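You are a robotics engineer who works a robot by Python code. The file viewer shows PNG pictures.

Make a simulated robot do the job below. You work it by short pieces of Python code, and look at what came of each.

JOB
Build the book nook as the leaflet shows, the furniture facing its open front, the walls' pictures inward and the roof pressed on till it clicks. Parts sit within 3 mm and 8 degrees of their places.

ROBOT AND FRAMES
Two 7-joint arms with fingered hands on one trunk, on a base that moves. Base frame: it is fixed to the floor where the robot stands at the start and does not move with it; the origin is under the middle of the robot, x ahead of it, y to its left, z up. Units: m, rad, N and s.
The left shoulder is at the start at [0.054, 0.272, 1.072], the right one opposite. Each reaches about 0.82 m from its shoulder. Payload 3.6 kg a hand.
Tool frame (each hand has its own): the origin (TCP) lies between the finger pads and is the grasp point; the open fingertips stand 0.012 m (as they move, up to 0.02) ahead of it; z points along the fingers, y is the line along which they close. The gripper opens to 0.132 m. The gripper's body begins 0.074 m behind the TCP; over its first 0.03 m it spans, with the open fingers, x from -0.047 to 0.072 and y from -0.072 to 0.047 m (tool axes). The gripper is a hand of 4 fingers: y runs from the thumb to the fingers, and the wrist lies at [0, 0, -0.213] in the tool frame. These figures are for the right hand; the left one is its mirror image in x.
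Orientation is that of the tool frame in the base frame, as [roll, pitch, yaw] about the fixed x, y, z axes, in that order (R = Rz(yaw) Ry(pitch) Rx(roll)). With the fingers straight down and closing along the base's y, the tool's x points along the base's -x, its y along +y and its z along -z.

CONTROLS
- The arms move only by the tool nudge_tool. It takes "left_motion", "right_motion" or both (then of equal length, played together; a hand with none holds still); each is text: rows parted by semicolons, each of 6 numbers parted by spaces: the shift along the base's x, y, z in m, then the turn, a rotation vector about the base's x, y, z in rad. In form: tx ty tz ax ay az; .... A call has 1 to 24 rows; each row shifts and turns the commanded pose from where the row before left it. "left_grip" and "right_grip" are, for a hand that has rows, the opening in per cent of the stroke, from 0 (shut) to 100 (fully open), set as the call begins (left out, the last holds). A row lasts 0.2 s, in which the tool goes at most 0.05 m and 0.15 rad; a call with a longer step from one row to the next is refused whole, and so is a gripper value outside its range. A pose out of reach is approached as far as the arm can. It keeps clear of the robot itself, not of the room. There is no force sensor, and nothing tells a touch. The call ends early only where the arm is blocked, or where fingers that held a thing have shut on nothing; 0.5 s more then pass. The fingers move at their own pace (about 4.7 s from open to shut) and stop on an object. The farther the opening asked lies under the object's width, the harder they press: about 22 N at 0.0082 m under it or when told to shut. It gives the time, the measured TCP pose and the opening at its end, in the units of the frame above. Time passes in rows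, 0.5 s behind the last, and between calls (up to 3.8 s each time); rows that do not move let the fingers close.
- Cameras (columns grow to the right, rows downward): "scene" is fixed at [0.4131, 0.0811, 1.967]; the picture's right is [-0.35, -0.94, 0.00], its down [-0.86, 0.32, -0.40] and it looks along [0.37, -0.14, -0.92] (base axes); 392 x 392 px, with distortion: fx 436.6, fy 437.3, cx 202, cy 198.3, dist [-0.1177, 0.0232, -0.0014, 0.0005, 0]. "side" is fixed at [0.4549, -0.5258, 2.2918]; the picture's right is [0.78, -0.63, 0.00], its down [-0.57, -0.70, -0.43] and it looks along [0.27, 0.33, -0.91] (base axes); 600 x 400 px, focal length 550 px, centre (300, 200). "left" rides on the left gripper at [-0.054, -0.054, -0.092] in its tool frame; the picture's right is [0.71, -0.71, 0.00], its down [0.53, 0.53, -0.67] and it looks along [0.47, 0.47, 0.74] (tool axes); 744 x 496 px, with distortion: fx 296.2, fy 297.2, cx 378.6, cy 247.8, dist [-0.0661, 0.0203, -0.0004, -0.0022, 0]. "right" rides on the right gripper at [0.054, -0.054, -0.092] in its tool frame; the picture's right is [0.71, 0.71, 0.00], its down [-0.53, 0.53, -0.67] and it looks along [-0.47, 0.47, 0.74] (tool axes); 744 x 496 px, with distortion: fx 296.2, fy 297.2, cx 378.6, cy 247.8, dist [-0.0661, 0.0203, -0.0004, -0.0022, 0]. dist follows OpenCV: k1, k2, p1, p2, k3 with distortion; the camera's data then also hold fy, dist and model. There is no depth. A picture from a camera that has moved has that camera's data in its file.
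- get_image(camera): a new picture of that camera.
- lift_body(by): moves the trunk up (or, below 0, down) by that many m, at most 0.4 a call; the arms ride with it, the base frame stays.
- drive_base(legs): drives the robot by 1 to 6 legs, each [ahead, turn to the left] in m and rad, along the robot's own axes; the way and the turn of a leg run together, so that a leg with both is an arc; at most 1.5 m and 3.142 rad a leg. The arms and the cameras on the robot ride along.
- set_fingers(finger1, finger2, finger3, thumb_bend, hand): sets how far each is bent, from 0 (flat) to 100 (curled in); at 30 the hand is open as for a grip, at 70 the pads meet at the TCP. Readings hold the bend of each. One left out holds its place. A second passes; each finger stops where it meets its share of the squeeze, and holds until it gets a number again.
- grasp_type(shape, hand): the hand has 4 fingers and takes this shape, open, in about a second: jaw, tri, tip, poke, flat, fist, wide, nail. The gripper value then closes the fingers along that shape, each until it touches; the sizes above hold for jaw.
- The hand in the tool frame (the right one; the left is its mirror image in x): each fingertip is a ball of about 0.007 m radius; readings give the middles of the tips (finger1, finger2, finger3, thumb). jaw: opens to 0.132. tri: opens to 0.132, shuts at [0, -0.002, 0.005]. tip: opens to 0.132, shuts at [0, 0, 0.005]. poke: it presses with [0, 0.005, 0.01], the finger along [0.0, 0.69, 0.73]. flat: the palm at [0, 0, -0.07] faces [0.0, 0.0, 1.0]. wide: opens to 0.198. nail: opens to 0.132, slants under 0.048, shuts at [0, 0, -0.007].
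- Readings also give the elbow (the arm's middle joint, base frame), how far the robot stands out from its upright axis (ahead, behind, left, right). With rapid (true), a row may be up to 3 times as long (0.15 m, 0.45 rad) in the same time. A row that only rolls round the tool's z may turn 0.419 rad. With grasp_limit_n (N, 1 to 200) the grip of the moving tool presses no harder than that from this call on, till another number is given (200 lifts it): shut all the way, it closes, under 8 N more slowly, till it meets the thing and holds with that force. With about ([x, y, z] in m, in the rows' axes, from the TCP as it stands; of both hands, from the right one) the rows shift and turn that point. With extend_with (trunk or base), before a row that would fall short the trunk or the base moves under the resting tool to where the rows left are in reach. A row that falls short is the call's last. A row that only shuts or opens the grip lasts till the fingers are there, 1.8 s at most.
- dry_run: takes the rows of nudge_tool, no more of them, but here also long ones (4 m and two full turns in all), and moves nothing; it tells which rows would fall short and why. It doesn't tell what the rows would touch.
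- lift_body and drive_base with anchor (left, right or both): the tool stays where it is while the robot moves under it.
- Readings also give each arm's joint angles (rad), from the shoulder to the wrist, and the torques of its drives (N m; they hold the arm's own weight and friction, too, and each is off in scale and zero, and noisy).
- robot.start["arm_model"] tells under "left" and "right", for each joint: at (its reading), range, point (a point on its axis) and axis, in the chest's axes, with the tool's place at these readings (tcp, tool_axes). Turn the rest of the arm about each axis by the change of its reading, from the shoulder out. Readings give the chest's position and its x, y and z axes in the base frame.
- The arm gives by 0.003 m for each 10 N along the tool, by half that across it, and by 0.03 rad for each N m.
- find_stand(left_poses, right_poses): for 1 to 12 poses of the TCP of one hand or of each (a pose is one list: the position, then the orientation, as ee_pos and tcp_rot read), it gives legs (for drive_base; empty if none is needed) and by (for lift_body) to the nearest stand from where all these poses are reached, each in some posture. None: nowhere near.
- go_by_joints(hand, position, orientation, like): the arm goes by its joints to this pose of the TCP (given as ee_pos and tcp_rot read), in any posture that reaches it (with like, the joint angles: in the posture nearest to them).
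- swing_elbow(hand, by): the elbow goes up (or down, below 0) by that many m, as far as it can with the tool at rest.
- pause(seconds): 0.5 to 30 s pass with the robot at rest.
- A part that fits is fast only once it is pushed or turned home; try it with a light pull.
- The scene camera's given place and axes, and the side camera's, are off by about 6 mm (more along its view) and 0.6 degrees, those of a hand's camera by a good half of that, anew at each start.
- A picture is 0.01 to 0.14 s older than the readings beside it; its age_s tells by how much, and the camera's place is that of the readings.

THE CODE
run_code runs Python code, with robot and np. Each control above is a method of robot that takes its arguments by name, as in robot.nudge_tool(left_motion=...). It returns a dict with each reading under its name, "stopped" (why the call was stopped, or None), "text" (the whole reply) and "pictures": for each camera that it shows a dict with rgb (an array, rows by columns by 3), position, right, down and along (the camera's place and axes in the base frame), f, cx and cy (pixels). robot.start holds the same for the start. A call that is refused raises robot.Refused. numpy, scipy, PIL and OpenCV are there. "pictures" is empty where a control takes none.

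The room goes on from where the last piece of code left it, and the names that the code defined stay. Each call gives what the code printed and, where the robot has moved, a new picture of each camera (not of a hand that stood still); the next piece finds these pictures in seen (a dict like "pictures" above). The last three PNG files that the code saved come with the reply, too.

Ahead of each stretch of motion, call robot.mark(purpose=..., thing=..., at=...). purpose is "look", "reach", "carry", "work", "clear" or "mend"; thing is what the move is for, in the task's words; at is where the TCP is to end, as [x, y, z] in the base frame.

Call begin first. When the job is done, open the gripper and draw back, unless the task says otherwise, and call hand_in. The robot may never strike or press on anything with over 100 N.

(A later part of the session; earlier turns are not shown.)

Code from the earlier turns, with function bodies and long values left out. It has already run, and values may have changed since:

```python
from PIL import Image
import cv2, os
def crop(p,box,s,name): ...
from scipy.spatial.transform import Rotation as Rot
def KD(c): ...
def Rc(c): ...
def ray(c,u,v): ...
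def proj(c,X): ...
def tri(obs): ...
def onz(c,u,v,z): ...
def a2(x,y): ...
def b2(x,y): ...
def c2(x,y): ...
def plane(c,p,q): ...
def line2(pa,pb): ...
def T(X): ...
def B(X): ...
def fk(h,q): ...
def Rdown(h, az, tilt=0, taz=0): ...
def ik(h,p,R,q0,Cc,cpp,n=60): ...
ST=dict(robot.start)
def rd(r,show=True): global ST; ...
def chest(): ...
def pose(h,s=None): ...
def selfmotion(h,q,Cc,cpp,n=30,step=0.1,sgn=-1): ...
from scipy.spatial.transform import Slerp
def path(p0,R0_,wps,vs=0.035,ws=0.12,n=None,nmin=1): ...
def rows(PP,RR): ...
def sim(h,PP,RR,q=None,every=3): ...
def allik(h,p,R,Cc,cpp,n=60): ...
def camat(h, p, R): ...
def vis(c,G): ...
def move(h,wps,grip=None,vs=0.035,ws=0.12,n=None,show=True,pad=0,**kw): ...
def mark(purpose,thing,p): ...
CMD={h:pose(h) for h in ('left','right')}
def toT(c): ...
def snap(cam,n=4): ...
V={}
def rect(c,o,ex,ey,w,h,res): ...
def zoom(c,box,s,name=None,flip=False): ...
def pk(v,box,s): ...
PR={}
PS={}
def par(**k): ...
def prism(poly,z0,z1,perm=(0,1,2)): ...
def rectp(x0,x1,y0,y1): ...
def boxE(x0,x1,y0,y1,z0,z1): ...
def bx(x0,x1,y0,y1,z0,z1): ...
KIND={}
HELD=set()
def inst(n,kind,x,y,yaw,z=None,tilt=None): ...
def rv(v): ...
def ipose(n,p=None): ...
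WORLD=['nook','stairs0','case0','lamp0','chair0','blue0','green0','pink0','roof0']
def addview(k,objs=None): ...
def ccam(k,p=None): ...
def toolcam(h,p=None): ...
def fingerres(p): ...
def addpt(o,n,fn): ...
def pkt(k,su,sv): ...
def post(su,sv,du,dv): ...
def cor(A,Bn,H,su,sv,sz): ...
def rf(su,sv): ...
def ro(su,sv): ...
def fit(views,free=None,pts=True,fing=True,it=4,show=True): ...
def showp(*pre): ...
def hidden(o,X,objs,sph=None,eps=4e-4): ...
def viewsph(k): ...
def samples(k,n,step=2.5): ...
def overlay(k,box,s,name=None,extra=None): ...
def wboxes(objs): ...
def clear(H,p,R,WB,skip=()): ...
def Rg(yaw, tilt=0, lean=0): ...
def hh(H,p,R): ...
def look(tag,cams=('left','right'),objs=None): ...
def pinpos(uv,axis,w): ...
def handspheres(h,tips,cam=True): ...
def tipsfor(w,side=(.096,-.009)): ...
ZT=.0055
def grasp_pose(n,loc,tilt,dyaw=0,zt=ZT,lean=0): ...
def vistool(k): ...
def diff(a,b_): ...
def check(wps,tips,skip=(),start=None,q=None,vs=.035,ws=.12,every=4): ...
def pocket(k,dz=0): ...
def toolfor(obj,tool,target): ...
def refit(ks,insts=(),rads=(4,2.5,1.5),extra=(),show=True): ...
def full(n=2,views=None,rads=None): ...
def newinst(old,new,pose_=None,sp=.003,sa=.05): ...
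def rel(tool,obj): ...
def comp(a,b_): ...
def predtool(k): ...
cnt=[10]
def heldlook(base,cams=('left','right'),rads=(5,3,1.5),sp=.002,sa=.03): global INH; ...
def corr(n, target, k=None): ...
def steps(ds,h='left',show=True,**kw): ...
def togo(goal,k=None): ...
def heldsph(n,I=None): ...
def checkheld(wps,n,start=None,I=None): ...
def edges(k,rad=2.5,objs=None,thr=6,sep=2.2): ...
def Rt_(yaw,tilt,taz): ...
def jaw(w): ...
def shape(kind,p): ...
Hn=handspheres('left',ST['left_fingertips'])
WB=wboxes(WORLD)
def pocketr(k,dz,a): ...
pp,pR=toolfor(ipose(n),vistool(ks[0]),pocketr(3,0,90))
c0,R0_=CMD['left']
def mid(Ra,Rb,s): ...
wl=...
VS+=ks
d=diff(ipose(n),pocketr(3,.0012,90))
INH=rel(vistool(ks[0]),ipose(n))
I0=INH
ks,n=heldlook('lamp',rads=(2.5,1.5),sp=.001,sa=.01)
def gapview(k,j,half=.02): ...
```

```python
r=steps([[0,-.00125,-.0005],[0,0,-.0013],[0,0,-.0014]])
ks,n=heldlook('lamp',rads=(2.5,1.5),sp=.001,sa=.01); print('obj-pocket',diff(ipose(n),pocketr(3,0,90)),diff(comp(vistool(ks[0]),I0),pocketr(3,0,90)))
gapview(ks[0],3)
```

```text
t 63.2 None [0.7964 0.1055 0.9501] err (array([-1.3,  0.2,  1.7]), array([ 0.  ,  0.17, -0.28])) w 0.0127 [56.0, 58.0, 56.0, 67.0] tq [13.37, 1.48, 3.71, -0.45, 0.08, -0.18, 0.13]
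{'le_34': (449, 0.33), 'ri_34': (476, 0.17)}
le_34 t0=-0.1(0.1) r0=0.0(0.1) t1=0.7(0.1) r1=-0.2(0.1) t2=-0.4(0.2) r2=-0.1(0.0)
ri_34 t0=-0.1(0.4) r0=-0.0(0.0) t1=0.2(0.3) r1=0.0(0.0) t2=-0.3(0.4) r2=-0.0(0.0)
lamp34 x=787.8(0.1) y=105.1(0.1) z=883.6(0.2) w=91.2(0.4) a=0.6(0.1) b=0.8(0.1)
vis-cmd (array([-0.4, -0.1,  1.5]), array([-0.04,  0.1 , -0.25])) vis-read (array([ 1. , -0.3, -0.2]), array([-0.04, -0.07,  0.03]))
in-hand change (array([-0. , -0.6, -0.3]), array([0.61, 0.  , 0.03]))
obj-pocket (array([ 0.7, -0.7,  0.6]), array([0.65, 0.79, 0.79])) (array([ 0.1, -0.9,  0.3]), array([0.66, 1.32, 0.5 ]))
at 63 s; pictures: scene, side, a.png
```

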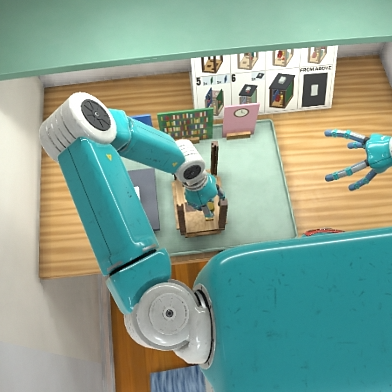

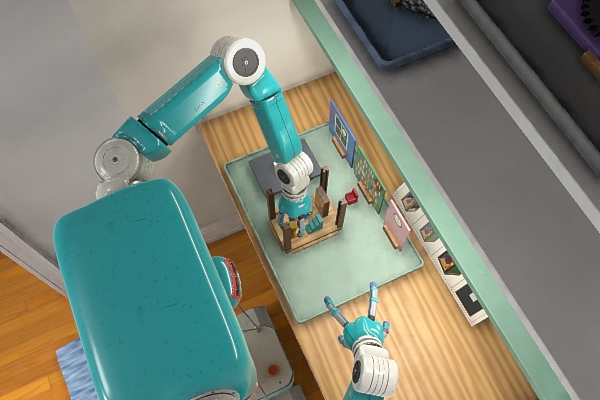

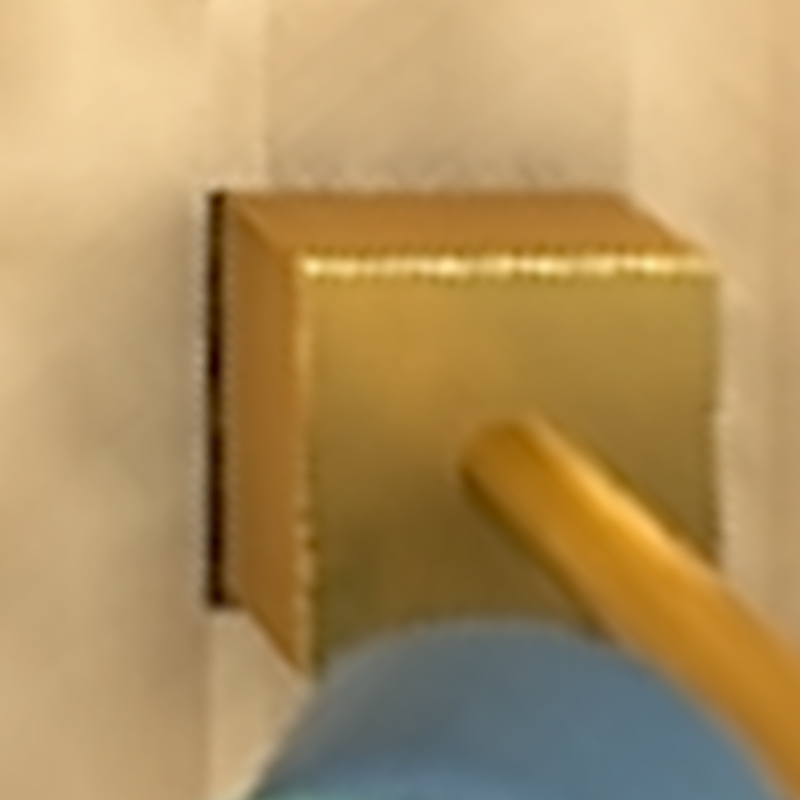

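```python
def align(k):
    # coarse search of the view's offset against static edges
    c=V[k]; im=cv2.GaussianBlur(c['rgb'].astype(np.float32),(0,0),1.0)
    gx=cv2.Sobel(im,cv2.CV_32F,1,0)/8; gy=cv2.Sobel(im,cv2.CV_32F,0,1)/8
    for i in range(3): PR[f'{k}_t{i}']=0;PR[f'{k}_r{i}']=0
    X=[];N=[]
    for m in c['objs']:
        if m in HELD: continue
        ei,tt,uv,d=samples(k,m)
        if len(ei):
            t,R=ipose(m);E=shape(KIND[m],PR)[0]@R.T+t; X.append(E[ei,0]*(1-tt[:,None])+E[ei,1]*tt[:,None]);N.append(np.stack([-d[:,1],d[:,0]],1))
    X=np.vstack(X);N=np.vstack(N);cc=ccam(k);best=(-1,None)
    g=np.arange(-3,3.1,.5)*1e-3
    for a in g:
        for b_ in g:
            for z in g:
                uv=proj(cc,X-[a,b_,z]).astype(np.float32)
                G_=cv2.remap(gx,uv[:,:1],uv[:,1:],cv2.INTER_LINEAR)[:,0]*N[:,:1]+cv2.remap(gy,uv[:,:1],uv[:,1:],cv2.INTER_LINEAR)[:,0]*N[:,1:]
                s=np.sqrt(np.linalg.norm(G_,axis=1)).mean()*(1-.002*(a*a+b_*b_+z*z)*1e6)
                if s>best[0]: best=(s,(a,b_,z))
    for i in range(3): PR[f'{k}_t{i}']=best[1][i]
def heldlook(base,cams=('left','right'),rads=(5,3,1.5),sp=.002,sa=.03):
    global INH
    cnt[0]+=1; old=[n for n in WORLD if n.startswith(base)][0]; new=base+str(cnt[0])
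    ks=look(str(cnt[0]),cams)
    newinst(old,new,comp(vistool(ks[0]),INH),sp,sa)
    for k in ks: V[k]['objs']=list(WORLD)
    HELD.add(new); align(ks[0]); HELD.discard(new)
    newinst(new,new,comp(vistool(ks[0]),INH),sp,sa)
    refit(ks,[new],rads)
    I=rel(vistool(ks[0]),ipose(new)); print('in-hand change',diff(I,INH)); INH=I
    return ks,new
HELD.add(n);align(ks[0]);HELD.clear(); newinst(n,n,comp(vistool(ks[0]),INH),.001,.01); refit(ks,[n],(3,2,1.5)); INH=rel(vistool(ks[0]),ipose(n))
print('obj-pocket',diff(ipose(n),pocketr(3,0,90)),diff(comp(vistool(ks[0]),I0),pocketr(3,0,90))); gapview(ks[0],3)
```

```text
{'le_34': (603, 0.15), 'ri_34': (476, 0.18)}
le_34 t0=0.0(0.1) r0=0.0(0.0) t1=1.4(0.1) r1=-0.1(0.0) t2=-0.7(0.1) r2=-0.0(0.0)
ri_34 t0=-0.1(0.4) r0=-0.0(0.0) t1=0.2(0.3) r1=0.0(0.0) t2=-0.2(0.4) r2=-0.0(0.0)
lamp34 x=787.8(0.1) y=105.7(0.1) z=883.4(0.2) w=91.4(0.4) a=0.6(0.1) b=0.9(0.1)
vis-cmd (array([-0.3,  0.6,  1.3]), array([-0.  ,  0.19, -0.2 ])) vis-read (array([ 1. ,  0.4, -0.4]), array([-0.  ,  0.02,  0.08]))
obj-pocket (array([ 0.7, -0.1,  0.3]), array([0.64, 0.85, 0.99])) (array([ 0.1, -0.2,  0.1]), array([0.7 , 1.41, 0.55]))
at 63 s; pictures: a.png
```

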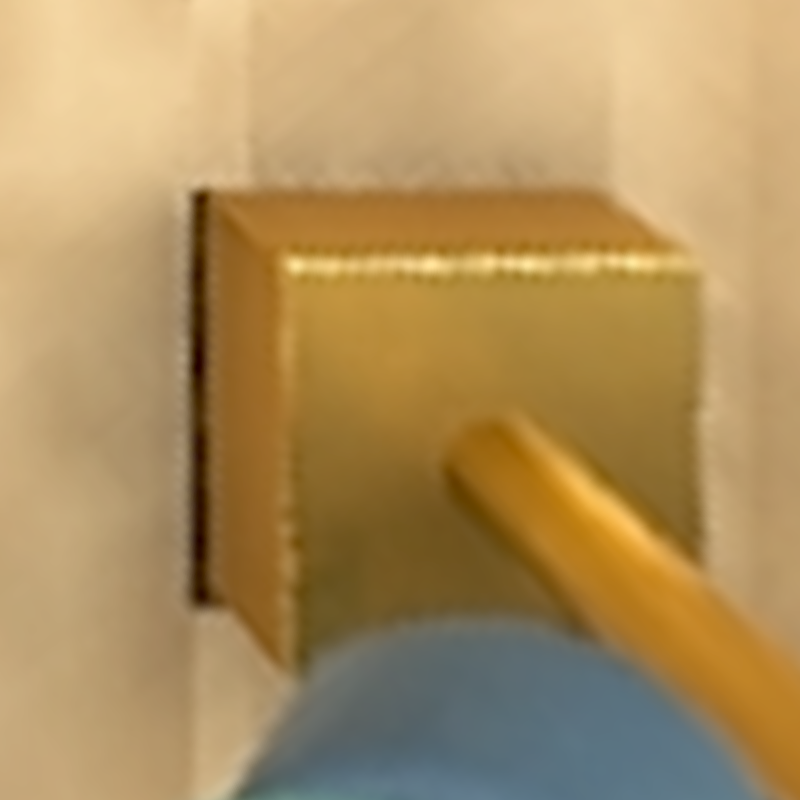

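```python
r=steps([[-.001,0,.0007],[0,0,-.0015]])
ks,n=heldlook('lamp',rads=(2.5,1.5),sp=.001,sa=.01); print('obj-pocket',diff(ipose(n),pocketr(3,0,90)),diff(comp(vistool(ks[0]),I0),pocketr(3,0,90)))
gapview(ks[0],3)
```

```text
t 63.8 None [0.795  0.1056 0.9508] err (array([-1.8,  0.2,  3.2]), array([ 0.  ,  0.17, -0.39])) w 0.0127 [56.0, 58.0, 56.0, 67.0] tq [13.07, 2.07, 4.2, -0.52, 0.13, -0.15, 0.15]
{'le_35': (640, 0.16), 'ri_35': (479, 0.17)}
le_35 t0=0.8(0.1) r0=0.1(0.0) t1=-0.1(0.0) r1=0.0(0.0) t2=-0.8(0.1) r2=-0.0(0.0)
ri_35 t0=-0.1(0.4) r0=0.0(0.0) t1=0.1(0.3) r1=0.0(0.0) t2=-0.2(0.4) r2=-0.0(0.0)
lamp35 x=786.4(0.1) y=105.5(0.1) z=882.8(0.2) w=91.3(0.4) a=0.9(0.1) b=0.5(0.1)
vis-cmd (array([-0.9,  0.1,  1.7]), array([ 0.04,  0.17, -0.31])) vis-read (array([ 0.8, -0.1, -1.5]), array([0.03, 0.  , 0.08]))
in-hand change (array([-0.2, -0.3,  0.1]), array([ 0.32, -0.22,  0.06]))
obj-pocket (array([-0.6, -0.3, -0.2]), array([0.89, 0.49, 0.89])) (array([-1.5, -0.5, -0.3]), array([0.74, 1.39, 0.44]))
at 64 s; pictures: scene, side, a.png
```

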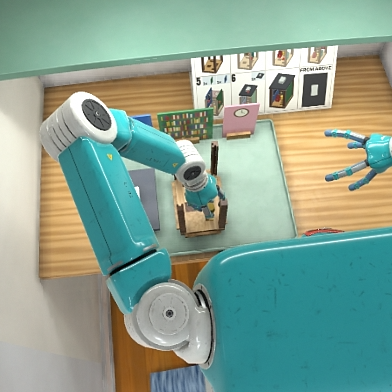

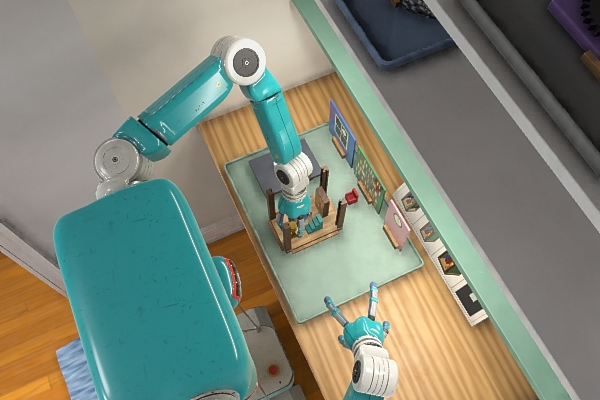

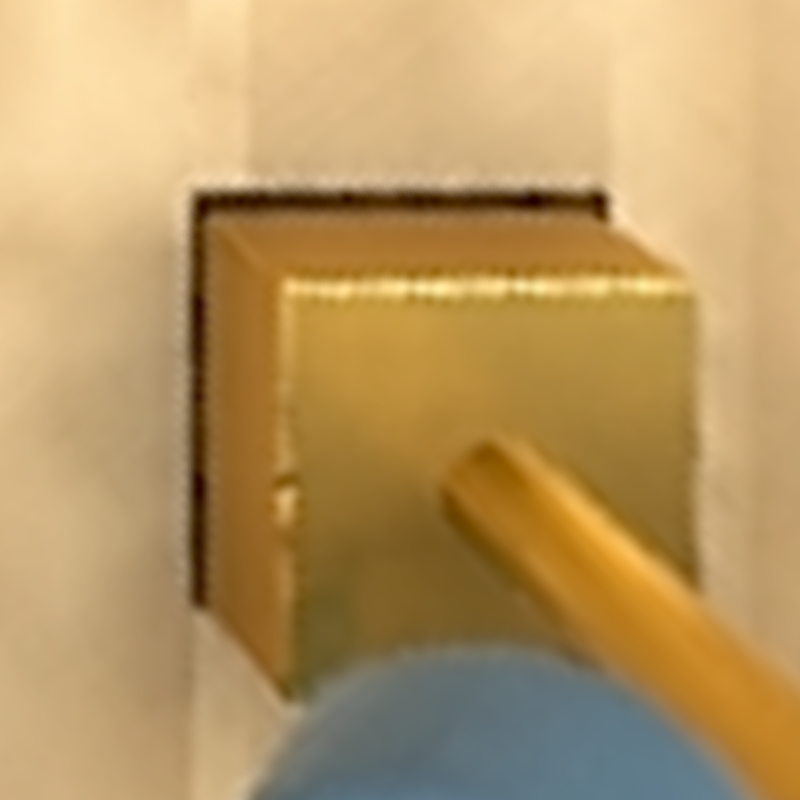

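```python
r=steps([[.0004,.0002,0],[.0004,.0002,-.0005]])
ks,n=heldlook('lamp',rads=(2.5,1.5),sp=.001,sa=.01); print('obj-pocket',diff(ipose(n),pocketr(3,0,90)),diff(comp(vistool(ks[0]),I0),pocketr(3,0,90)))
gapview(ks[0],3)
```

```text
t 64.3 None [0.7971 0.1058 0.9477] err (array([-0.5,  0. ,  0.6]), array([ 0.  ,  0.17, -0.28])) w 0.0127 [56.0, 58.0, 56.0, 67.0] tq [12.92, 1.72, 4.46, -0.86, 0.24, -0.04, 0.08]
{'le_36': (622, 0.17), 'ri_36': (483, 0.16)}
le_36 t0=0.2(0.1) r0=-0.0(0.0) t1=0.1(0.1) r1=-0.0(0.0) t2=-0.0(0.1) r2=0.0(0.0)
ri_36 t0=-0.0(0.4) r0=-0.0(0.0) t1=0.1(0.3) r1=0.0(0.0) t2=-0.2(0.4) r2=-0.0(0.0)
lamp36 x=786.5(0.1) y=105.6(0.1) z=881.3(0.2) w=91.5(0.4) a=0.8(0.1) b=1.2(0.1)
vis-cmd (array([-0.9, -0.1,  0.8]), array([ 0.03,  0.26, -0.24])) vis-read (array([-0.4, -0.1,  0.2]), array([0.03, 0.09, 0.04]))
in-hand change (array([0.1, 0.7, 0.1]), array([-0.59,  0.1 , -0.21]))
obj-pocket (array([-0.5, -0.3, -1.8]), array([0.82, 1.21, 1.02])) (array([-0.7, -0.4, -1.7]), array([0.74, 1.48, 0.51]))
at 64 s; pictures: scene, side, a.png
```

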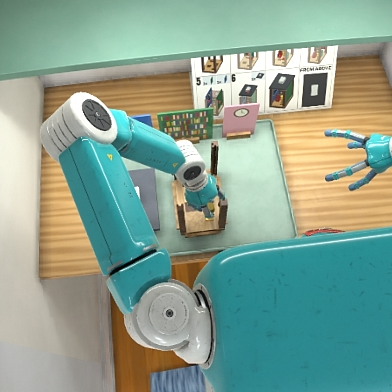

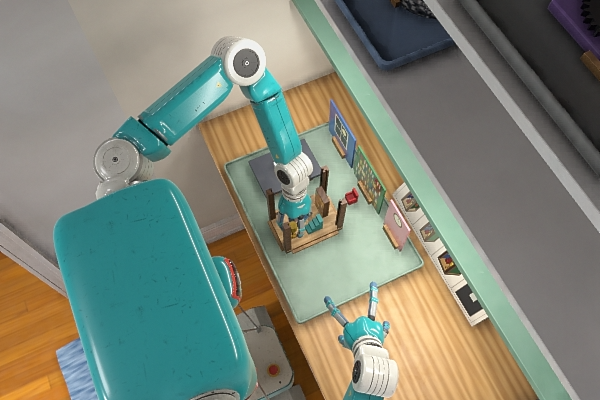

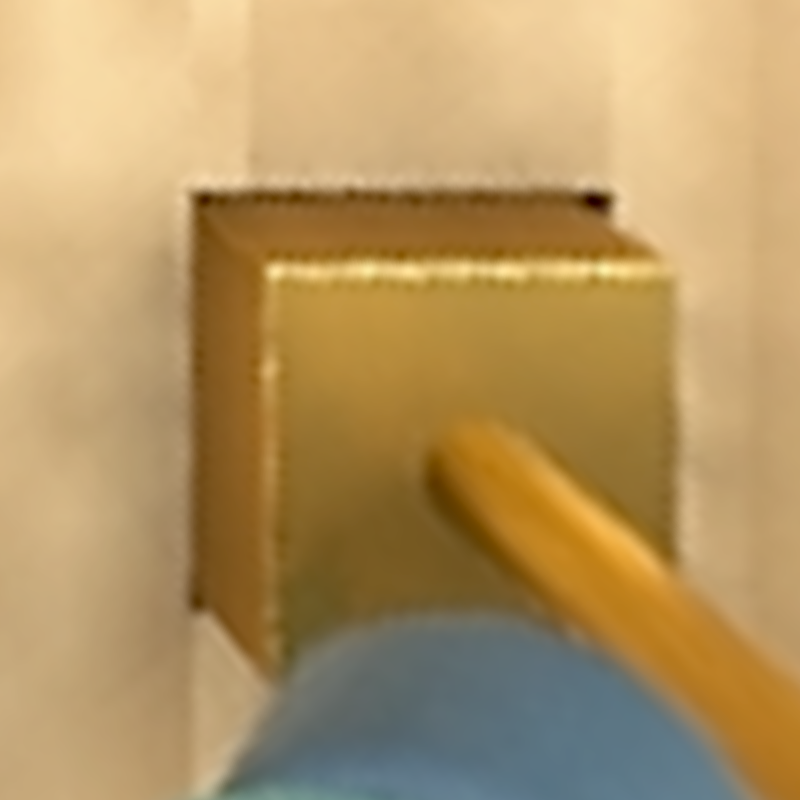

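```python
r=steps([[.0002,.0001,-.0018],[0,0,-.0018]])
ks,n=heldlook('lamp',rads=(2.5,1.5),sp=.001,sa=.01); print('obj-pocket',diff(ipose(n),pocketr(3,0,90)),diff(comp(vistool(ks[0]),I0),pocketr(3,0,90)))
zoom(V['le_lampg3'],(40,240,240,420),6,'a.png'); zoom(V['le_15'],(200,0,400,130),6,'b.png');
```

```text
t 65.0 None [0.7961 0.1072 0.9458] err (array([-1.7,  1.3,  2.3]), array([ 0.  ,  0.17, -0.28])) w 0.0127 [56.0, 58.0, 56.0, 67.0] tq [13.3, 2.08, 4.07, -0.31, 0.17, -0.09, 0.08]
{'le_37': (601, 0.14), 'ri_37': (470, 0.16)}
le_37 t0=0.9(0.1) r0=0.1(0.0) t1=1.4(0.1) r1=0.0(0.0) t2=-1.3(0.1) r2=0.1(0.0)
ri_37 t0=0.0(0.4) r0=-0.0(0.0) t1=0.1(0.3) r1=0.0(0.0) t2=-0.2(0.4) r2=-0.0(0.0)
lamp37 x=786.8(0.1) y=106.3(0.3) z=878.3(0.2) w=91.1(0.5) a=0.5(0.2) b=1.0(0.1)
vis-cmd (array([-1.1,  0.8,  1.2]), array([ 0.01,  0.18, -0.23])) vis-read (array([ 0.6, -0.6, -1.1]), array([0.  , 0.01, 0.04]))
in-hand change (array([ 0.3, -0.2, -0.2]), array([0.06, 0.29, 0.38]))
obj-pocket (array([-0.3,  0.4, -4.7]), array([0.46, 0.99, 0.69])) (array([-0.7,  0.6, -4.9]), array([0.71, 1.41, 0.52]))
at 65 s; pictures: scene, left, side, a.png, b.png
```

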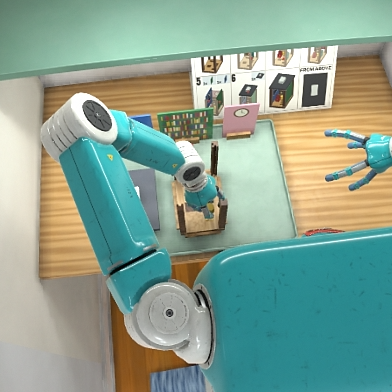

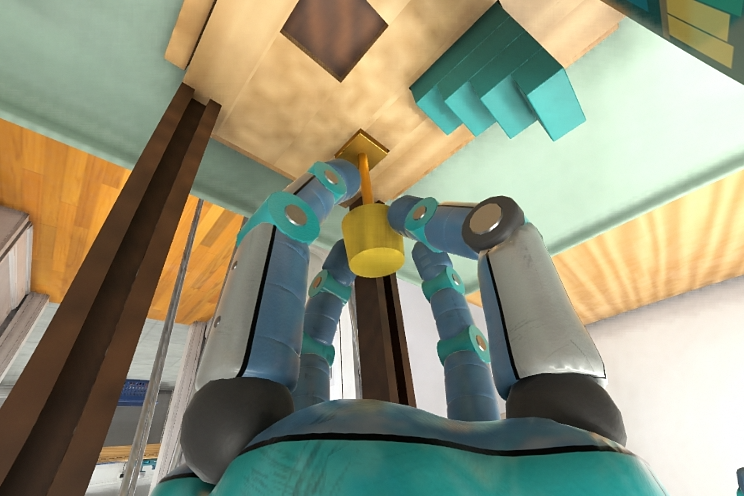

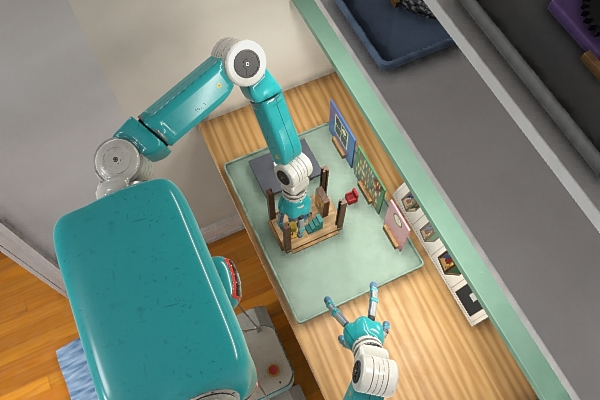

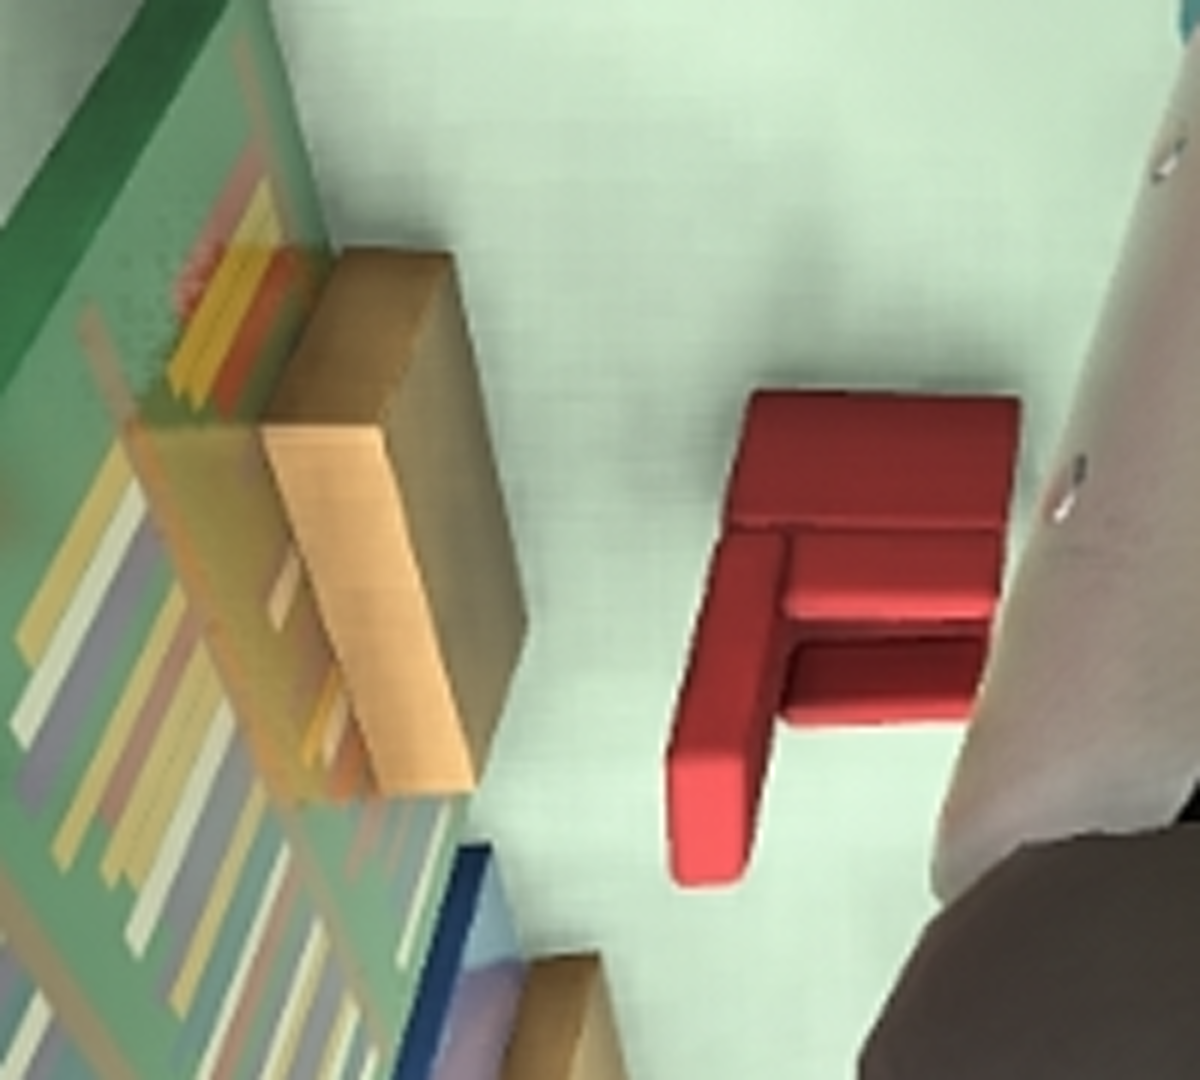

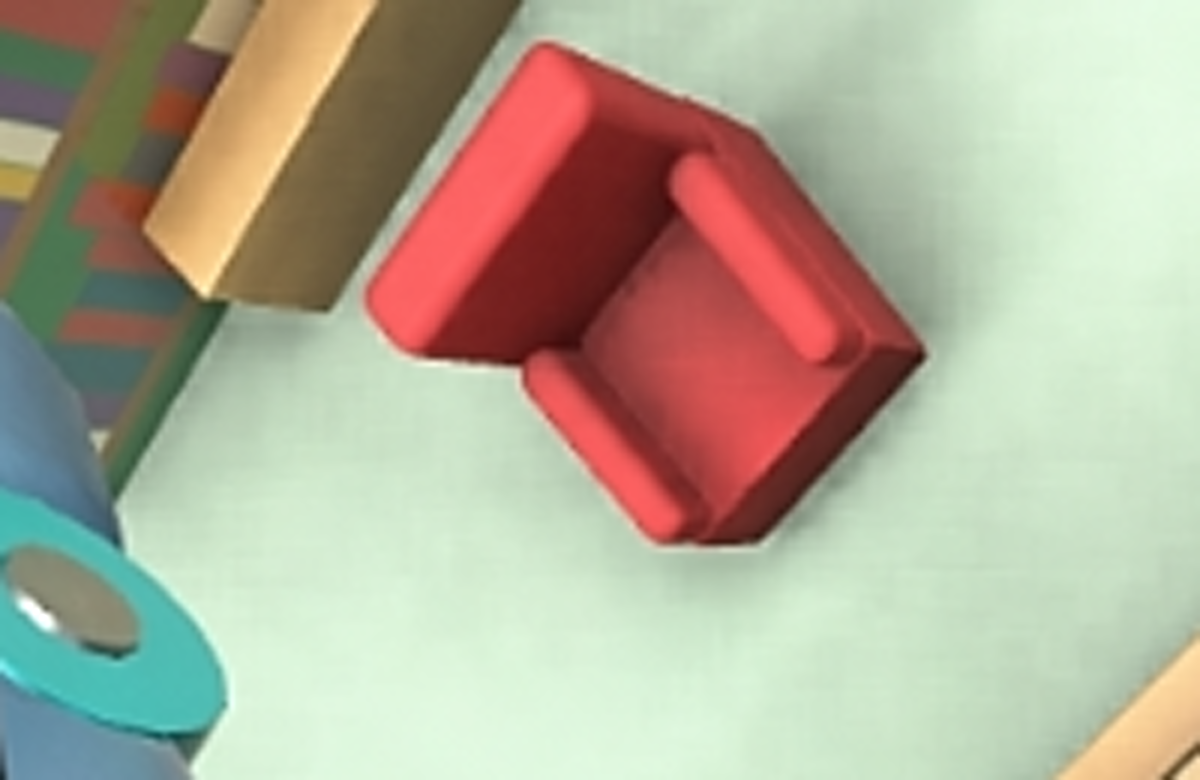

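```python
def cp_(k,box,s): return lambda x,y:(ccam(k),box[0]+x/s-.5,box[1]+y/s-.5)
a=cp_('le_lampg3',(40,240),6); b_=cp_('le_15',(200,0),6); zt=PR['ztray']
print('block',tri([a(474,793),b_(205,298)]),tri([a(380,795),b_(145,230)]),onz(*a(453,253),zt),onz(*a(344,247),zt),onz(*a(529,620),zt))
print('chair',onz(*a(753,390),zt),onz(*a(1023,397),zt),onz(*b_(927,353),zt),onz(*b_(757,546),zt))
def height(o,xy):
    oo,d=ray(*o); s=((np.array(xy)-oo[:2])@d[:2])/(d[:2]@d[:2]); return oo[2]+s*d[2]-zt
print('seat',height(a(1006,527),onz(*a(1023,397),zt)[:2]),height(a(723,527),onz(*a(753,390),zt)[:2]))
par(ci=(.0005,.0005),cH=(.046,.003),cs=(.018,.002),cW=(.0277,.001),cD=(.0277,.001))
shape2=shape
def shape(kind,p):
    if kind=='chair':
        D,W,H,cb,ch,cs,i=[p[k] for k in 'cD cW cH cb ch cs ci'.split()]; ca=.004
        ds=[(D/2-cb,D/2-i,-W/2+i,W/2-i,cs,H),(-D/2+i,D/2-cb,-W/2+i,-W/2+ca,cs,ch),(-D/2+i,D/2-cb,W/2-ca,W/2-i,cs,ch),(-D/2,D/2,-W/2,W/2,0,cs)]
        e=boxE(*ds[3]); e2=boxE(*ds[0])
        return np.vstack([e[[1,2,4,5,7,8,9,10,11]],e2[[0,2,3,5,6,8,9,11]]]),[bx(*d) for d in ds]
    if kind=='stands': return np.zeros((0,2,3)),[bx(1.0235,1.0335,v-.029,v+.029,0,.02) for v in (-.011,.1395,.3045)]+[bx(1.039,1.049,v-.029,v+.029,0,.02) for v in (-.011,.1395,.3045)]
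    return shape2(kind,p)
inst('stands','stands',0,0,0); WORLD.append('stands')
for k in V:
    if 'objs' in V[k] and 'stands' not in V[k]['objs']: V[k]['objs'].append('stands')
for q_ in 'xyw': PS['stands_'+q_]=(0,1e-6)
VS+=['le_lampg3']; full(rads=(3,2,1.5)); showp('','nook','chair0','green0','pink0','blue0')
WB=wboxes(WORLD); tc,Rch=ipose('chair0'); t2,R2=pocket(2,-.005); res=[]
for yaw in range(-180,180,5):
    a45=abs((yaw+45)%90-45); w=max(.0277+.008,min(.0392+.008,2*((.0138+.007)/np.cos(np.radians(a45))-.007)+.008)); Hj=handspheres('left',jaw(w)); best=[]
    for tl,taz in [(0,0)]+[(t_,z_) for t_ in (4,8,12) for z_ in (90,135,180,225,270)]:
        R=Rt_(yaw,tl,taz); c_=[clear(Hj,t_+[0,0,.017]-ZT*(R_@R)[:,2],R_@R,WB,('chair0',))[0] for t_,R_ in ((tc,Rch),(t2,R2))]
        best.append((min(c_[0][0],c_[1][0]),yaw,tl,taz,c_))
    res.append(max(best)); 
    if yaw in(-45,0,5): print('pick',max(best,key=lambda a:a[4][0][0]),'place',max(best,key=lambda a:a[4][1][0]))
for a_ in sorted(res)[::-1][:6]: print(a_)
```

```text
block (array([1.0241, 0.1742, 0.889 ]), [[0.7, -0.3], [-0.6, -0.4]]) (array([1.0327, 0.1743, 0.8885]), [[0.8, -0.4], [-0.7, -0.5]]) [1.0248 0.105  0.8673] [1.0334 0.1049 0.8673] [1.0242 0.1734 0.8673]
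chair [0.9995 0.1263 0.8673] [0.9719 0.1265 0.8673] [0.972  0.1266 0.8673] [0.9726 0.1542 0.8673]
seat 0.01826623912452152 0.01816414317842996
{'sc_start': (263, 0.18), 'si_start': (258, 0.18), 'ri_tilt': (655, 0.18), 'ri_1': (329, 0.27), 'le_1': (928, 0.14), 'le_2': (591, 0.12), 'ri_2': (594, 0.17), 'le_3': (381, 0.21), 'le_11': (559, 0.11), 'ri_11': (483, 0.2), 'le_15': (898, 0.1), 'ri_15': (509, 0.18), 'le_lampg': (422, 0.22), 'le_32': (620, 0.13), 'ri_32': (480, 0.17), 'le_lampg3': (348, 0.21), 'fing': (28, 0.5)}
{'sc_start': (266, 0.17), 'si_start': (258, 0.17), 'ri_tilt': (658, 0.16), 'ri_1': (330, 0.23), 'le_1': (926, 0.14), 'le_2': (597, 0.13), 'ri_2': (578, 0.16), 'le_3': (379, 0.2), 'le_11': (559, 0.11), 'ri_11': (465, 0.16), 'le_15': (894, 0.1), 'ri_15': (499, 0.16), 'le_lampg': (417, 0.22), 'le_32': (618, 0.13), 'ri_32': (466, 0.14), 'le_lampg3': (338, 0.21), 'fing': (28, 0.51)}
{'sc_start': (265, 0.16), 'si_start': (257, 0.17), 'ri_tilt': (656, 0.16), 'ri_1': (329, 0.22), 'le_1': (926, 0.14), 'le_2': (596, 0.12), 'ri_2': (594, 0.15), 'le_3': (379, 0.2), 'le_11': (555, 0.11), 'ri_11': (480, 0.16), 'le_15': (894, 0.1), 'ri_15': (513, 0.16), 'le_lampg': (418, 0.2), 'le_32': (619, 0.12), 'ri_32': (483, 0.14), 'le_lampg3': (333, 0.2), 'fing': (28, 0.5)}
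 ztray=867.4(0.5) hf=15.7(0.1) ht=175.4(0.3) a=77.8(0.1) b=50.9(0.1) pw=8.0(0.0) g=2.9(0.0) gd=4.5(0.0) go=-0.0(0.0) k0u=55.9(0.1) k0v=13.9(0.1) k0a=9.4(0.0) k0b=25.4(0.1) k1u=12.0(0.1) k1v=-26.9(0.1) k1a=22.4(0.1) k1b=12.5(0.1) k2u=-13.9(0.1) k2v=24.0(0.1) k2a=14.5(0.0) k2b=14.5(0.0) k3u=-49.9(0.1) k3v=-21.9(0.1) k3a=10.5(0.1) k3b=10.3(0.1) sL=43.6(0.1) sW=23.7(0.1) sH=56.8(0.2) bT=17.6(0.1) bW=49.5(0.3) bH=98.9(0.4) lW=19.7(0.1) lD=19.7(0.1) lh=7.6(0.1) lH=73.8(0.1) lr=11.2(0.0) lS=19.9(0.1) cD=27.8(0.3) cW=27.2(0.4) cH=44.7(0.3) cb=7.2(0.3) ca=5.0(3.0) ch=22.0(5.0) cs=17.2(0.9) wW=146.7(0.3) wP=92.9(0.3) wH=157.6(0.4) wT=4.8(0.1) rA=90.1(0.2) rB=63.4(0.2) rT=11.7(0.2) oA=29.6(0.2) oB=17.8(0.2) oH=18.3(0.2) sB=5.0(0.1) lr2=13.3(0.1) ci=0.4(0.2)
nook x=836.7(0.3) y=128.1(0.3) w=0.4(0.1)
chair0 x=985.9(0.4) y=139.5(0.4) w=-1.9(0.6)
green0 x=1036.0(0.4) y=139.2(0.4) w=0.3(0.1) a=-0.2(0.1) b=-1.5(0.1)
pink0 x=1037.4(0.4) y=-10.2(0.4) w=0.7(0.2) a=0.1(0.2) b=-1.6(0.2)
blue0 x=1035.0(0.5) y=304.2(0.6) w=0.4(0.1) a=0.1(0.1) b=-1.5(0.1)
pick (-0.0066, -45, 12, 180, [(0.0055, 2, 'tray'), (-0.0066, 4, 'nook')]) place (-0.0016, -45, 12, 90, [(-0.0016, 4, 'green0'), (-0.0002, 3, 'lamp37')])
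pick (-0.0069, 0, 12, 180, [(-0.0069, 6, 'green0'), (-0.0053, 4, 'nook')]) place (-0.0158, 0, 4, 135, [(-0.0158, 6, 'green0'), (0.0038, 1, 'nook')])
pick (-0.0095, 5, 0, 0, [(-0.0095, 0, 'green0'), (0.0024, 0, 'caseF')]) place (-0.0106, 5, 4, 135, [(-0.0106, 6, 'green0'), (0.0037, 1, 'nook')])
(-0.0002, 125, 8, 180, [(0.0, 3, 'green0'), (-0.0002, 2, 'stairs13')])
(-0.0002, -55, 8, 180, [(0.0, 1, 'green0'), (-0.0002, 0, 'stairs13')])
(-0.0013, 130, 8, 135, [(0.0003, 3, 'green0'), (-0.0013, 1, 'lamp37')])
(-0.0013, -50, 8, 135, [(0.0003, 1, 'green0'), (-0.0013, 3, 'lamp37')])
(-0.0016, 135, 12, 90, [(-0.0016, 4, 'green0'), (-0.0002, 1, 'lamp37')])
(-0.0016, -45, 12, 90, [(-0.0016, 4, 'green0'), (-0.0002, 3, 'lamp37')])
at 65 s; pictures: none, as the robot has not moved
```

```python
PR['ch']=.028;PS['ch']=(.028,.001)
c0,R0_=CMD['left']
mark('clear','lamp',c0+[.02,0,.13])
r=rd(robot.set_fingers(hand='left',finger2=53,thumb_bend=60),False); print(r['time'],ST['left_bend'],ST['left_fingertips'])
wl=[(c0+[.001,0,.03],R0_),(c0+[.012,.003,.09],R0_),(c0+[.025,-.005,.135],Rt_(70,8,70))]
q=check(wl,ST['left_fingertips'])
ks=look('rel_lamp'); newinst(n,'lampF')
for k in ks: V[k]['objs']=list(WORLD)
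align(ks[0]);refit(ks,['lampF']); print(diff(ipose('lampF'),pocketr(3,0,90)))
```

```text
66.3 [64.0, 54.0, 62.0, 60.0] [[-0.0142, -0.0003, 0.0074], [-0.0001, 0.0332, 0.007], [0.0186, 0.0004, 0.0085], [0.0004, -0.0225, 0.0051]]
  clear [(-0.0023, 0, 0.0, 'lamp37'), (0.0117, 4, 0.0, 'nook'), (0.0253, 3, 0.0, 'stairs13'), (0.0263, 3, 0.0, 'caseF'), (0.0585, 0, 0.0, 'tray')]
  elbow max [0.768 0.353 1.465] min [0.734 0.322 1.382] end [0.735 0.337 1.465] q [ 1.95  0.88 -2.09  2.   -1.17  0.78  0.82] qmax [ 1.95  0.91 -2.09  2.01 -1.15  0.78  1.18] qmin [ 1.7   0.74 -2.26  1.92 -1.35  0.41  0.82] ikerr 0.0002
{'le_rel_lamp': (536, 0.12), 'ri_rel_lamp': (460, 0.17)}
le_rel_lamp t0=0.9(0.1) r0=0.1(0.0) t1=1.4(0.1) r1=0.0(0.0) t2=-1.4(0.1) r2=0.1(0.0)
ri_rel_lamp t0=-0.0(0.4) r0=-0.0(0.0) t1=0.2(0.3) r1=0.0(0.0) t2=-0.1(0.4) r2=-0.0(0.0)
lampF x=787.6(0.7) y=105.8(0.7) z=878.0(0.4) w=90.1(1.5) a=0.8(0.7) b=-1.1(0.6)
vis-cmd (array([-1.3,  0.8,  1.1]), array([ 0.01,  0.19, -0.22])) vis-read (array([ 0.5, -0.6, -1.2]), array([0.  , 0.03, 0.05]))
(array([ 0.6, -0. , -5. ]), array([ 0.78, -1.12, -0.3 ]))
at 67 s; pictures: scene, side
```

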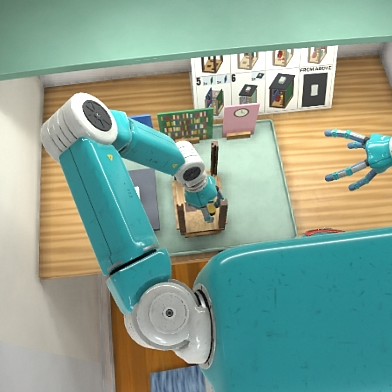

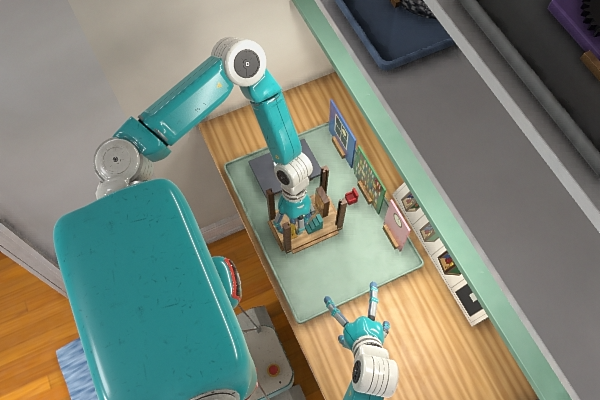

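```python
r=rd(robot.set_fingers(hand='left',finger1=56,finger3=56),False); print(r['time'],ST['left_bend'],ST['left_fingertips'])
q=check(wl,ST['left_fingertips'])
ks=look('rel_lamp2'); align(ks[0]);refit(ks,['lampF']); print(diff(ipose('lampF'),pocketr(3,0,90)))
overlay(ks[0],(260,60,500,310),4,'a.png');
```

```text
68.1 [62.0, 53.0, 60.0, 59.0] [[-0.0202, -0.0003, 0.0055], [0.0004, 0.0342, 0.0063], [0.023, 0.0007, 0.0067], [-0.0005, -0.0228, 0.0047]]
  clear [(0.0043, 0, 0.0, 'lampF'), (0.0117, 4, 0.0, 'nook'), (0.0252, 3, 0.0, 'stairs13'), (0.0261, 3, 0.0, 'caseF'), (0.0589, 0, 0.0, 'tray')]
  elbow max [0.768 0.353 1.465] min [0.734 0.322 1.382] end [0.735 0.337 1.465] q [ 1.95  0.88 -2.09  2.   -1.17  0.78  0.82] qmax [ 1.95  0.91 -2.09  2.01 -1.15  0.78  1.18] qmin [ 1.7   0.74 -2.26  1.92 -1.35  0.41  0.82] ikerr 0.0002
{'le_rel_lamp2': (592, 0.13), 'ri_rel_lamp2': (464, 0.16)}
le_rel_lamp2 t0=0.9(0.1) r0=0.1(0.0) t1=1.4(0.1) r1=0.0(0.0) t2=-1.3(0.1) r2=0.1(0.0)
ri_rel_lamp2 t0=-0.0(0.4) r0=-0.0(0.0) t1=0.2(0.3) r1=0.0(0.0) t2=-0.2(0.4) r2=-0.0(0.0)
lampF x=786.8(0.2) y=106.2(0.4) z=878.1(0.2) w=91.0(1.2) a=-0.0(0.3) b=-0.0(0.2)
vis-cmd (array([-1.3,  0.8,  1.1]), array([ 0.01,  0.19, -0.23])) vis-read (array([ 0.5, -0.6, -1.2]), array([0.01, 0.03, 0.05]))
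(array([-0.2,  0.4, -5. ]), array([-0.03, -0.04,  0.59]))
at 68 s; pictures: scene, left, side, a.png
```

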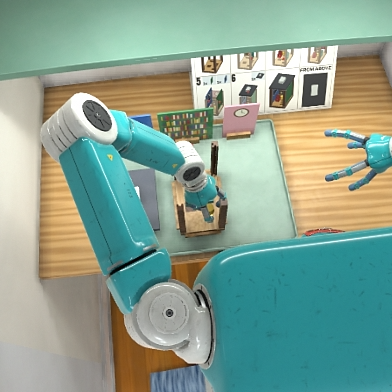

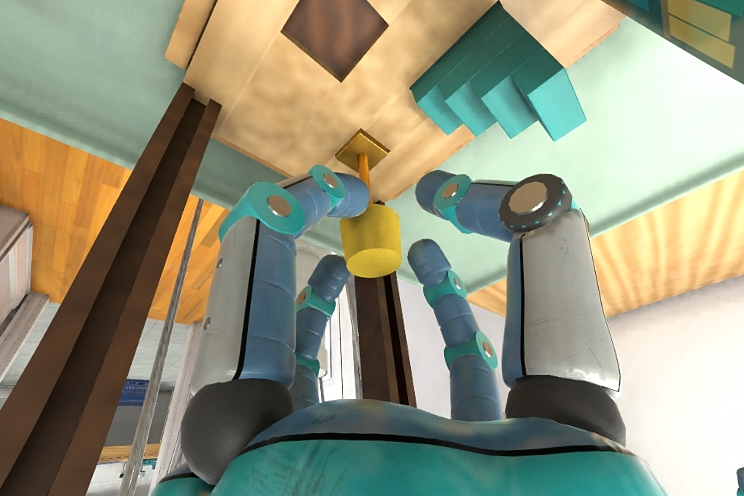

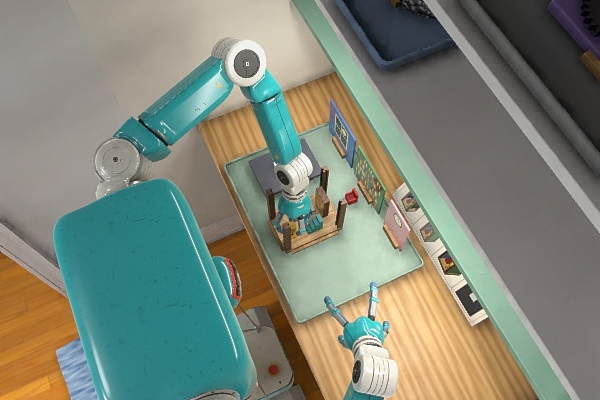

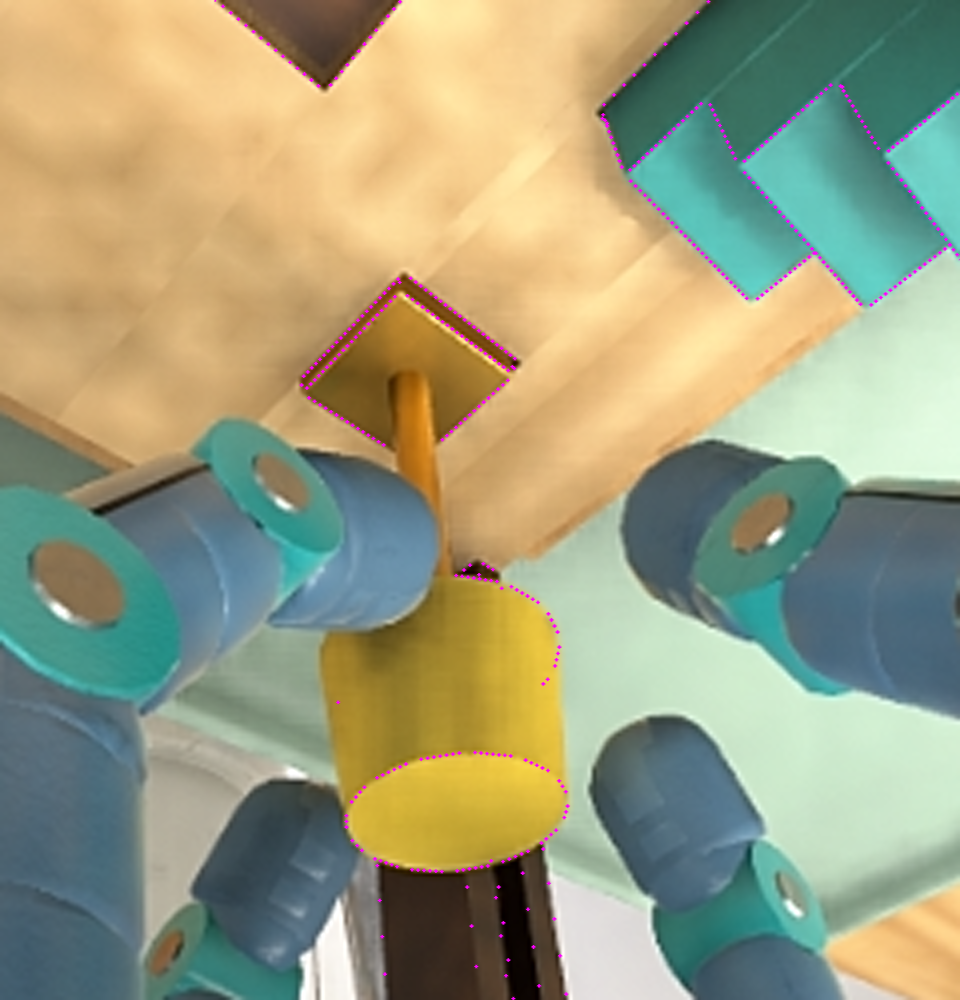

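```python
wl=[(c0+[0,.001,.03],R0_),(c0+[.012,.003,.09],R0_),([.83,.09,1.085],Rt_(65,8,70)),([.85,.03,1.08],Rt_(25,3,90))]
q=check(wl,ST['left_fingertips'])
tc,Rch=ipose('chair0'); gR=Rch@Rt_(-45,8,180); gp=tc+[0,0,.0165]-ZT*gR[:,2]; Rc_=Rt_(-45,2,180)
wl2=[([.88,-.005,1.0],Rt_(-20,2,180)),([.93,-.005,.95],Rc_),([.972,.02,.938],Rc_),([.979,.06,.936],Rc_),([.981,.11,.936],Rt_(-45,3.5,180)),([gp[0],gp[1],.934],gR)]
q2=check(wl2[:1],jaw(.132),start=wl[-1],q=q)
q2=check(wl2,jaw(.049),start=wl[-1],q=q)
PP,RR=path(*wl[-1],wl2,.015,.1);Hj=handspheres('left',jaw(.049));WB=wboxes(WORLD)
for p,R in zip(PP,RR): print(p.round(3),clear(Hj,p,R,WB)[:2])
print(clear(Hj,gp,gR,WB)[:5])
```

```text
clear [(0.0033, 0, 0.0, 'lampF'), (0.0117, 4, 0.0, 'nook'), (0.0252, 3, 0.0, 'stairs13'), (0.0261, 3, 0.0, 'caseF'), (0.0589, 0, 0.0, 'tray')]
  elbow max [0.768 0.353 1.462] min [0.735 0.273 1.382] end [0.764 0.273 1.443] q [ 1.9   0.65 -1.92  1.8  -1.22  0.94  0.18] qmax [ 1.94  0.91 -1.92  2.01 -1.13  0.94  1.18] qmin [ 1.7   0.65 -2.26  1.8  -1.35  0.41  0.18] ikerr 0.0002
  clear [(-0.0007, 1, 0.93, 'nook'), (0.0481, 1, 0.8, 'caseF'), (0.0588, 5, 0.67, 'shelf'), (0.0674, 1, 1.0, 'stairs13'), (0.0759, 0, 1.0, 'pink0')]
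  elbow max [0.786 0.273 1.443] min [0.764 0.222 1.37 ] end [0.786 0.222 1.37 ] q [ 1.72  0.43 -1.91  1.53 -1.37  0.96 -0.57] qmax [ 1.9   0.65 -1.91  1.8  -1.22  0.96  0.18] qmin [ 1.72  0.43 -1.92  1.53 -1.37  0.94 -0.57] ikerr 0.0001
  clear [(0.0041, 1, 1.0, 'green0'), (0.0056, 2, 0.78, 'nook'), (0.008, 0, 0.84, 'pink0'), (0.0135, 1, 0.94, 'chair0'), (0.0308, 2, 0.88, 'caseF')]
  elbow max [0.789 0.299 1.443] min [0.764 0.2   1.286] end [0.779 0.299 1.31 ] q [ 1.48  0.61 -1.93  1.25 -1.46  0.84 -1.45] qmax [ 1.9   0.65 -1.85  1.8  -1.22  1.03  0.18] qmin [ 1.47  0.28 -1.93  0.97 -1.46  0.84 -1.48] ikerr 0.0002
[0.85 0.03 1.08] [(0.0428, 0, 'nook'), (0.072, 5, 'shelf')]
[0.85  0.026 1.074] [(0.0425, 0, 'nook'), (0.072, 5, 'shelf')]
[0.852 0.019 1.064] [(0.0445, 0, 'nook'), (0.0711, 5, 'shelf')]
[0.854 0.013 1.054] [(0.0485, 0, 'nook'), (0.0692, 5, 'shelf')]
[0.858 0.007 1.044] [(0.0511, 1, 'nook'), (0.0667, 5, 'shelf')]
[0.862 0.002 1.034] [(0.0431, 1, 'nook'), (0.0645, 5, 'shelf')]
[ 0.867 -0.001  1.024] [(0.034, 1, 'nook'), (0.0627, 5, 'shelf')]
[ 0.872 -0.004  1.014] [(0.025, 1, 'nook'), (0.0615, 5, 'shelf')]
[ 0.878 -0.005  1.003] [(0.0198, 1, 'nook'), (0.0613, 5, 'shelf')]
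[ 0.885 -0.005  0.992] [(0.0183, 1, 'nook'), (0.0608, 5, 'shelf')]
[ 0.894 -0.005  0.98 ] [(0.0203, 1, 'nook'), (0.0598, 5, 'shelf')]
[ 0.905 -0.005  0.968] [(0.0243, 1, 'nook'), (0.0594, 5, 'shelf')]
[ 0.917 -0.005  0.958] [(0.0293, 4, 'nook'), (0.0595, 5, 'shelf')]
[ 0.929 -0.005  0.95 ] [(0.0297, 4, 'nook'), (0.0575, 1, 'pink0')]
[ 0.943 -0.002  0.945] [(0.0261, 2, 'nook'), (0.0439, 1, 'pink0')]
[0.958 0.006 0.941] [(0.0184, 2, 'nook'), (0.0295, 1, 'pink0')]
[0.969 0.016 0.939] [(0.0104, 2, 'nook'), (0.0183, 0, 'pink0')]
[0.974 0.027 0.937] [(0.0058, 2, 'nook'), (0.0129, 1, 'green0')]
[0.977 0.042 0.936] [(0.0072, 2, 'nook'), (0.0097, 1, 'green0')]
[0.979 0.058 0.936] [(0.0078, 1, 'green0'), (0.0083, 0, 'pink0')]
[0.98  0.073 0.936] [(0.0072, 1, 'green0'), (0.0074, 4, 'nook')]
[0.98  0.088 0.936] [(0.007, 1, 'green0'), (0.0071, 4, 'nook')]
[0.981 0.103 0.936] [(0.0067, 1, 'green0'), (0.0101, 4, 'nook')]
[0.982 0.117 0.936] [(0.0061, 1, 'green0'), (0.0099, 3, 'nook')]
[0.984 0.132 0.935] [(0.0049, 1, 'green0'), (0.0127, 2, 'nook')]
[0.985 0.14  0.934] [(0.0041, 1, 'green0'), (0.0128, 4, 'nook')]
[(0.0049, 3, 'chair0'), (0.0052, 1, 'green0'), (0.0064, 2, 'tray'), (0.0076, 1, 'stands'), (0.0128, 4, 'nook')]
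at 68 s; pictures: none, as the robot has not moved
```

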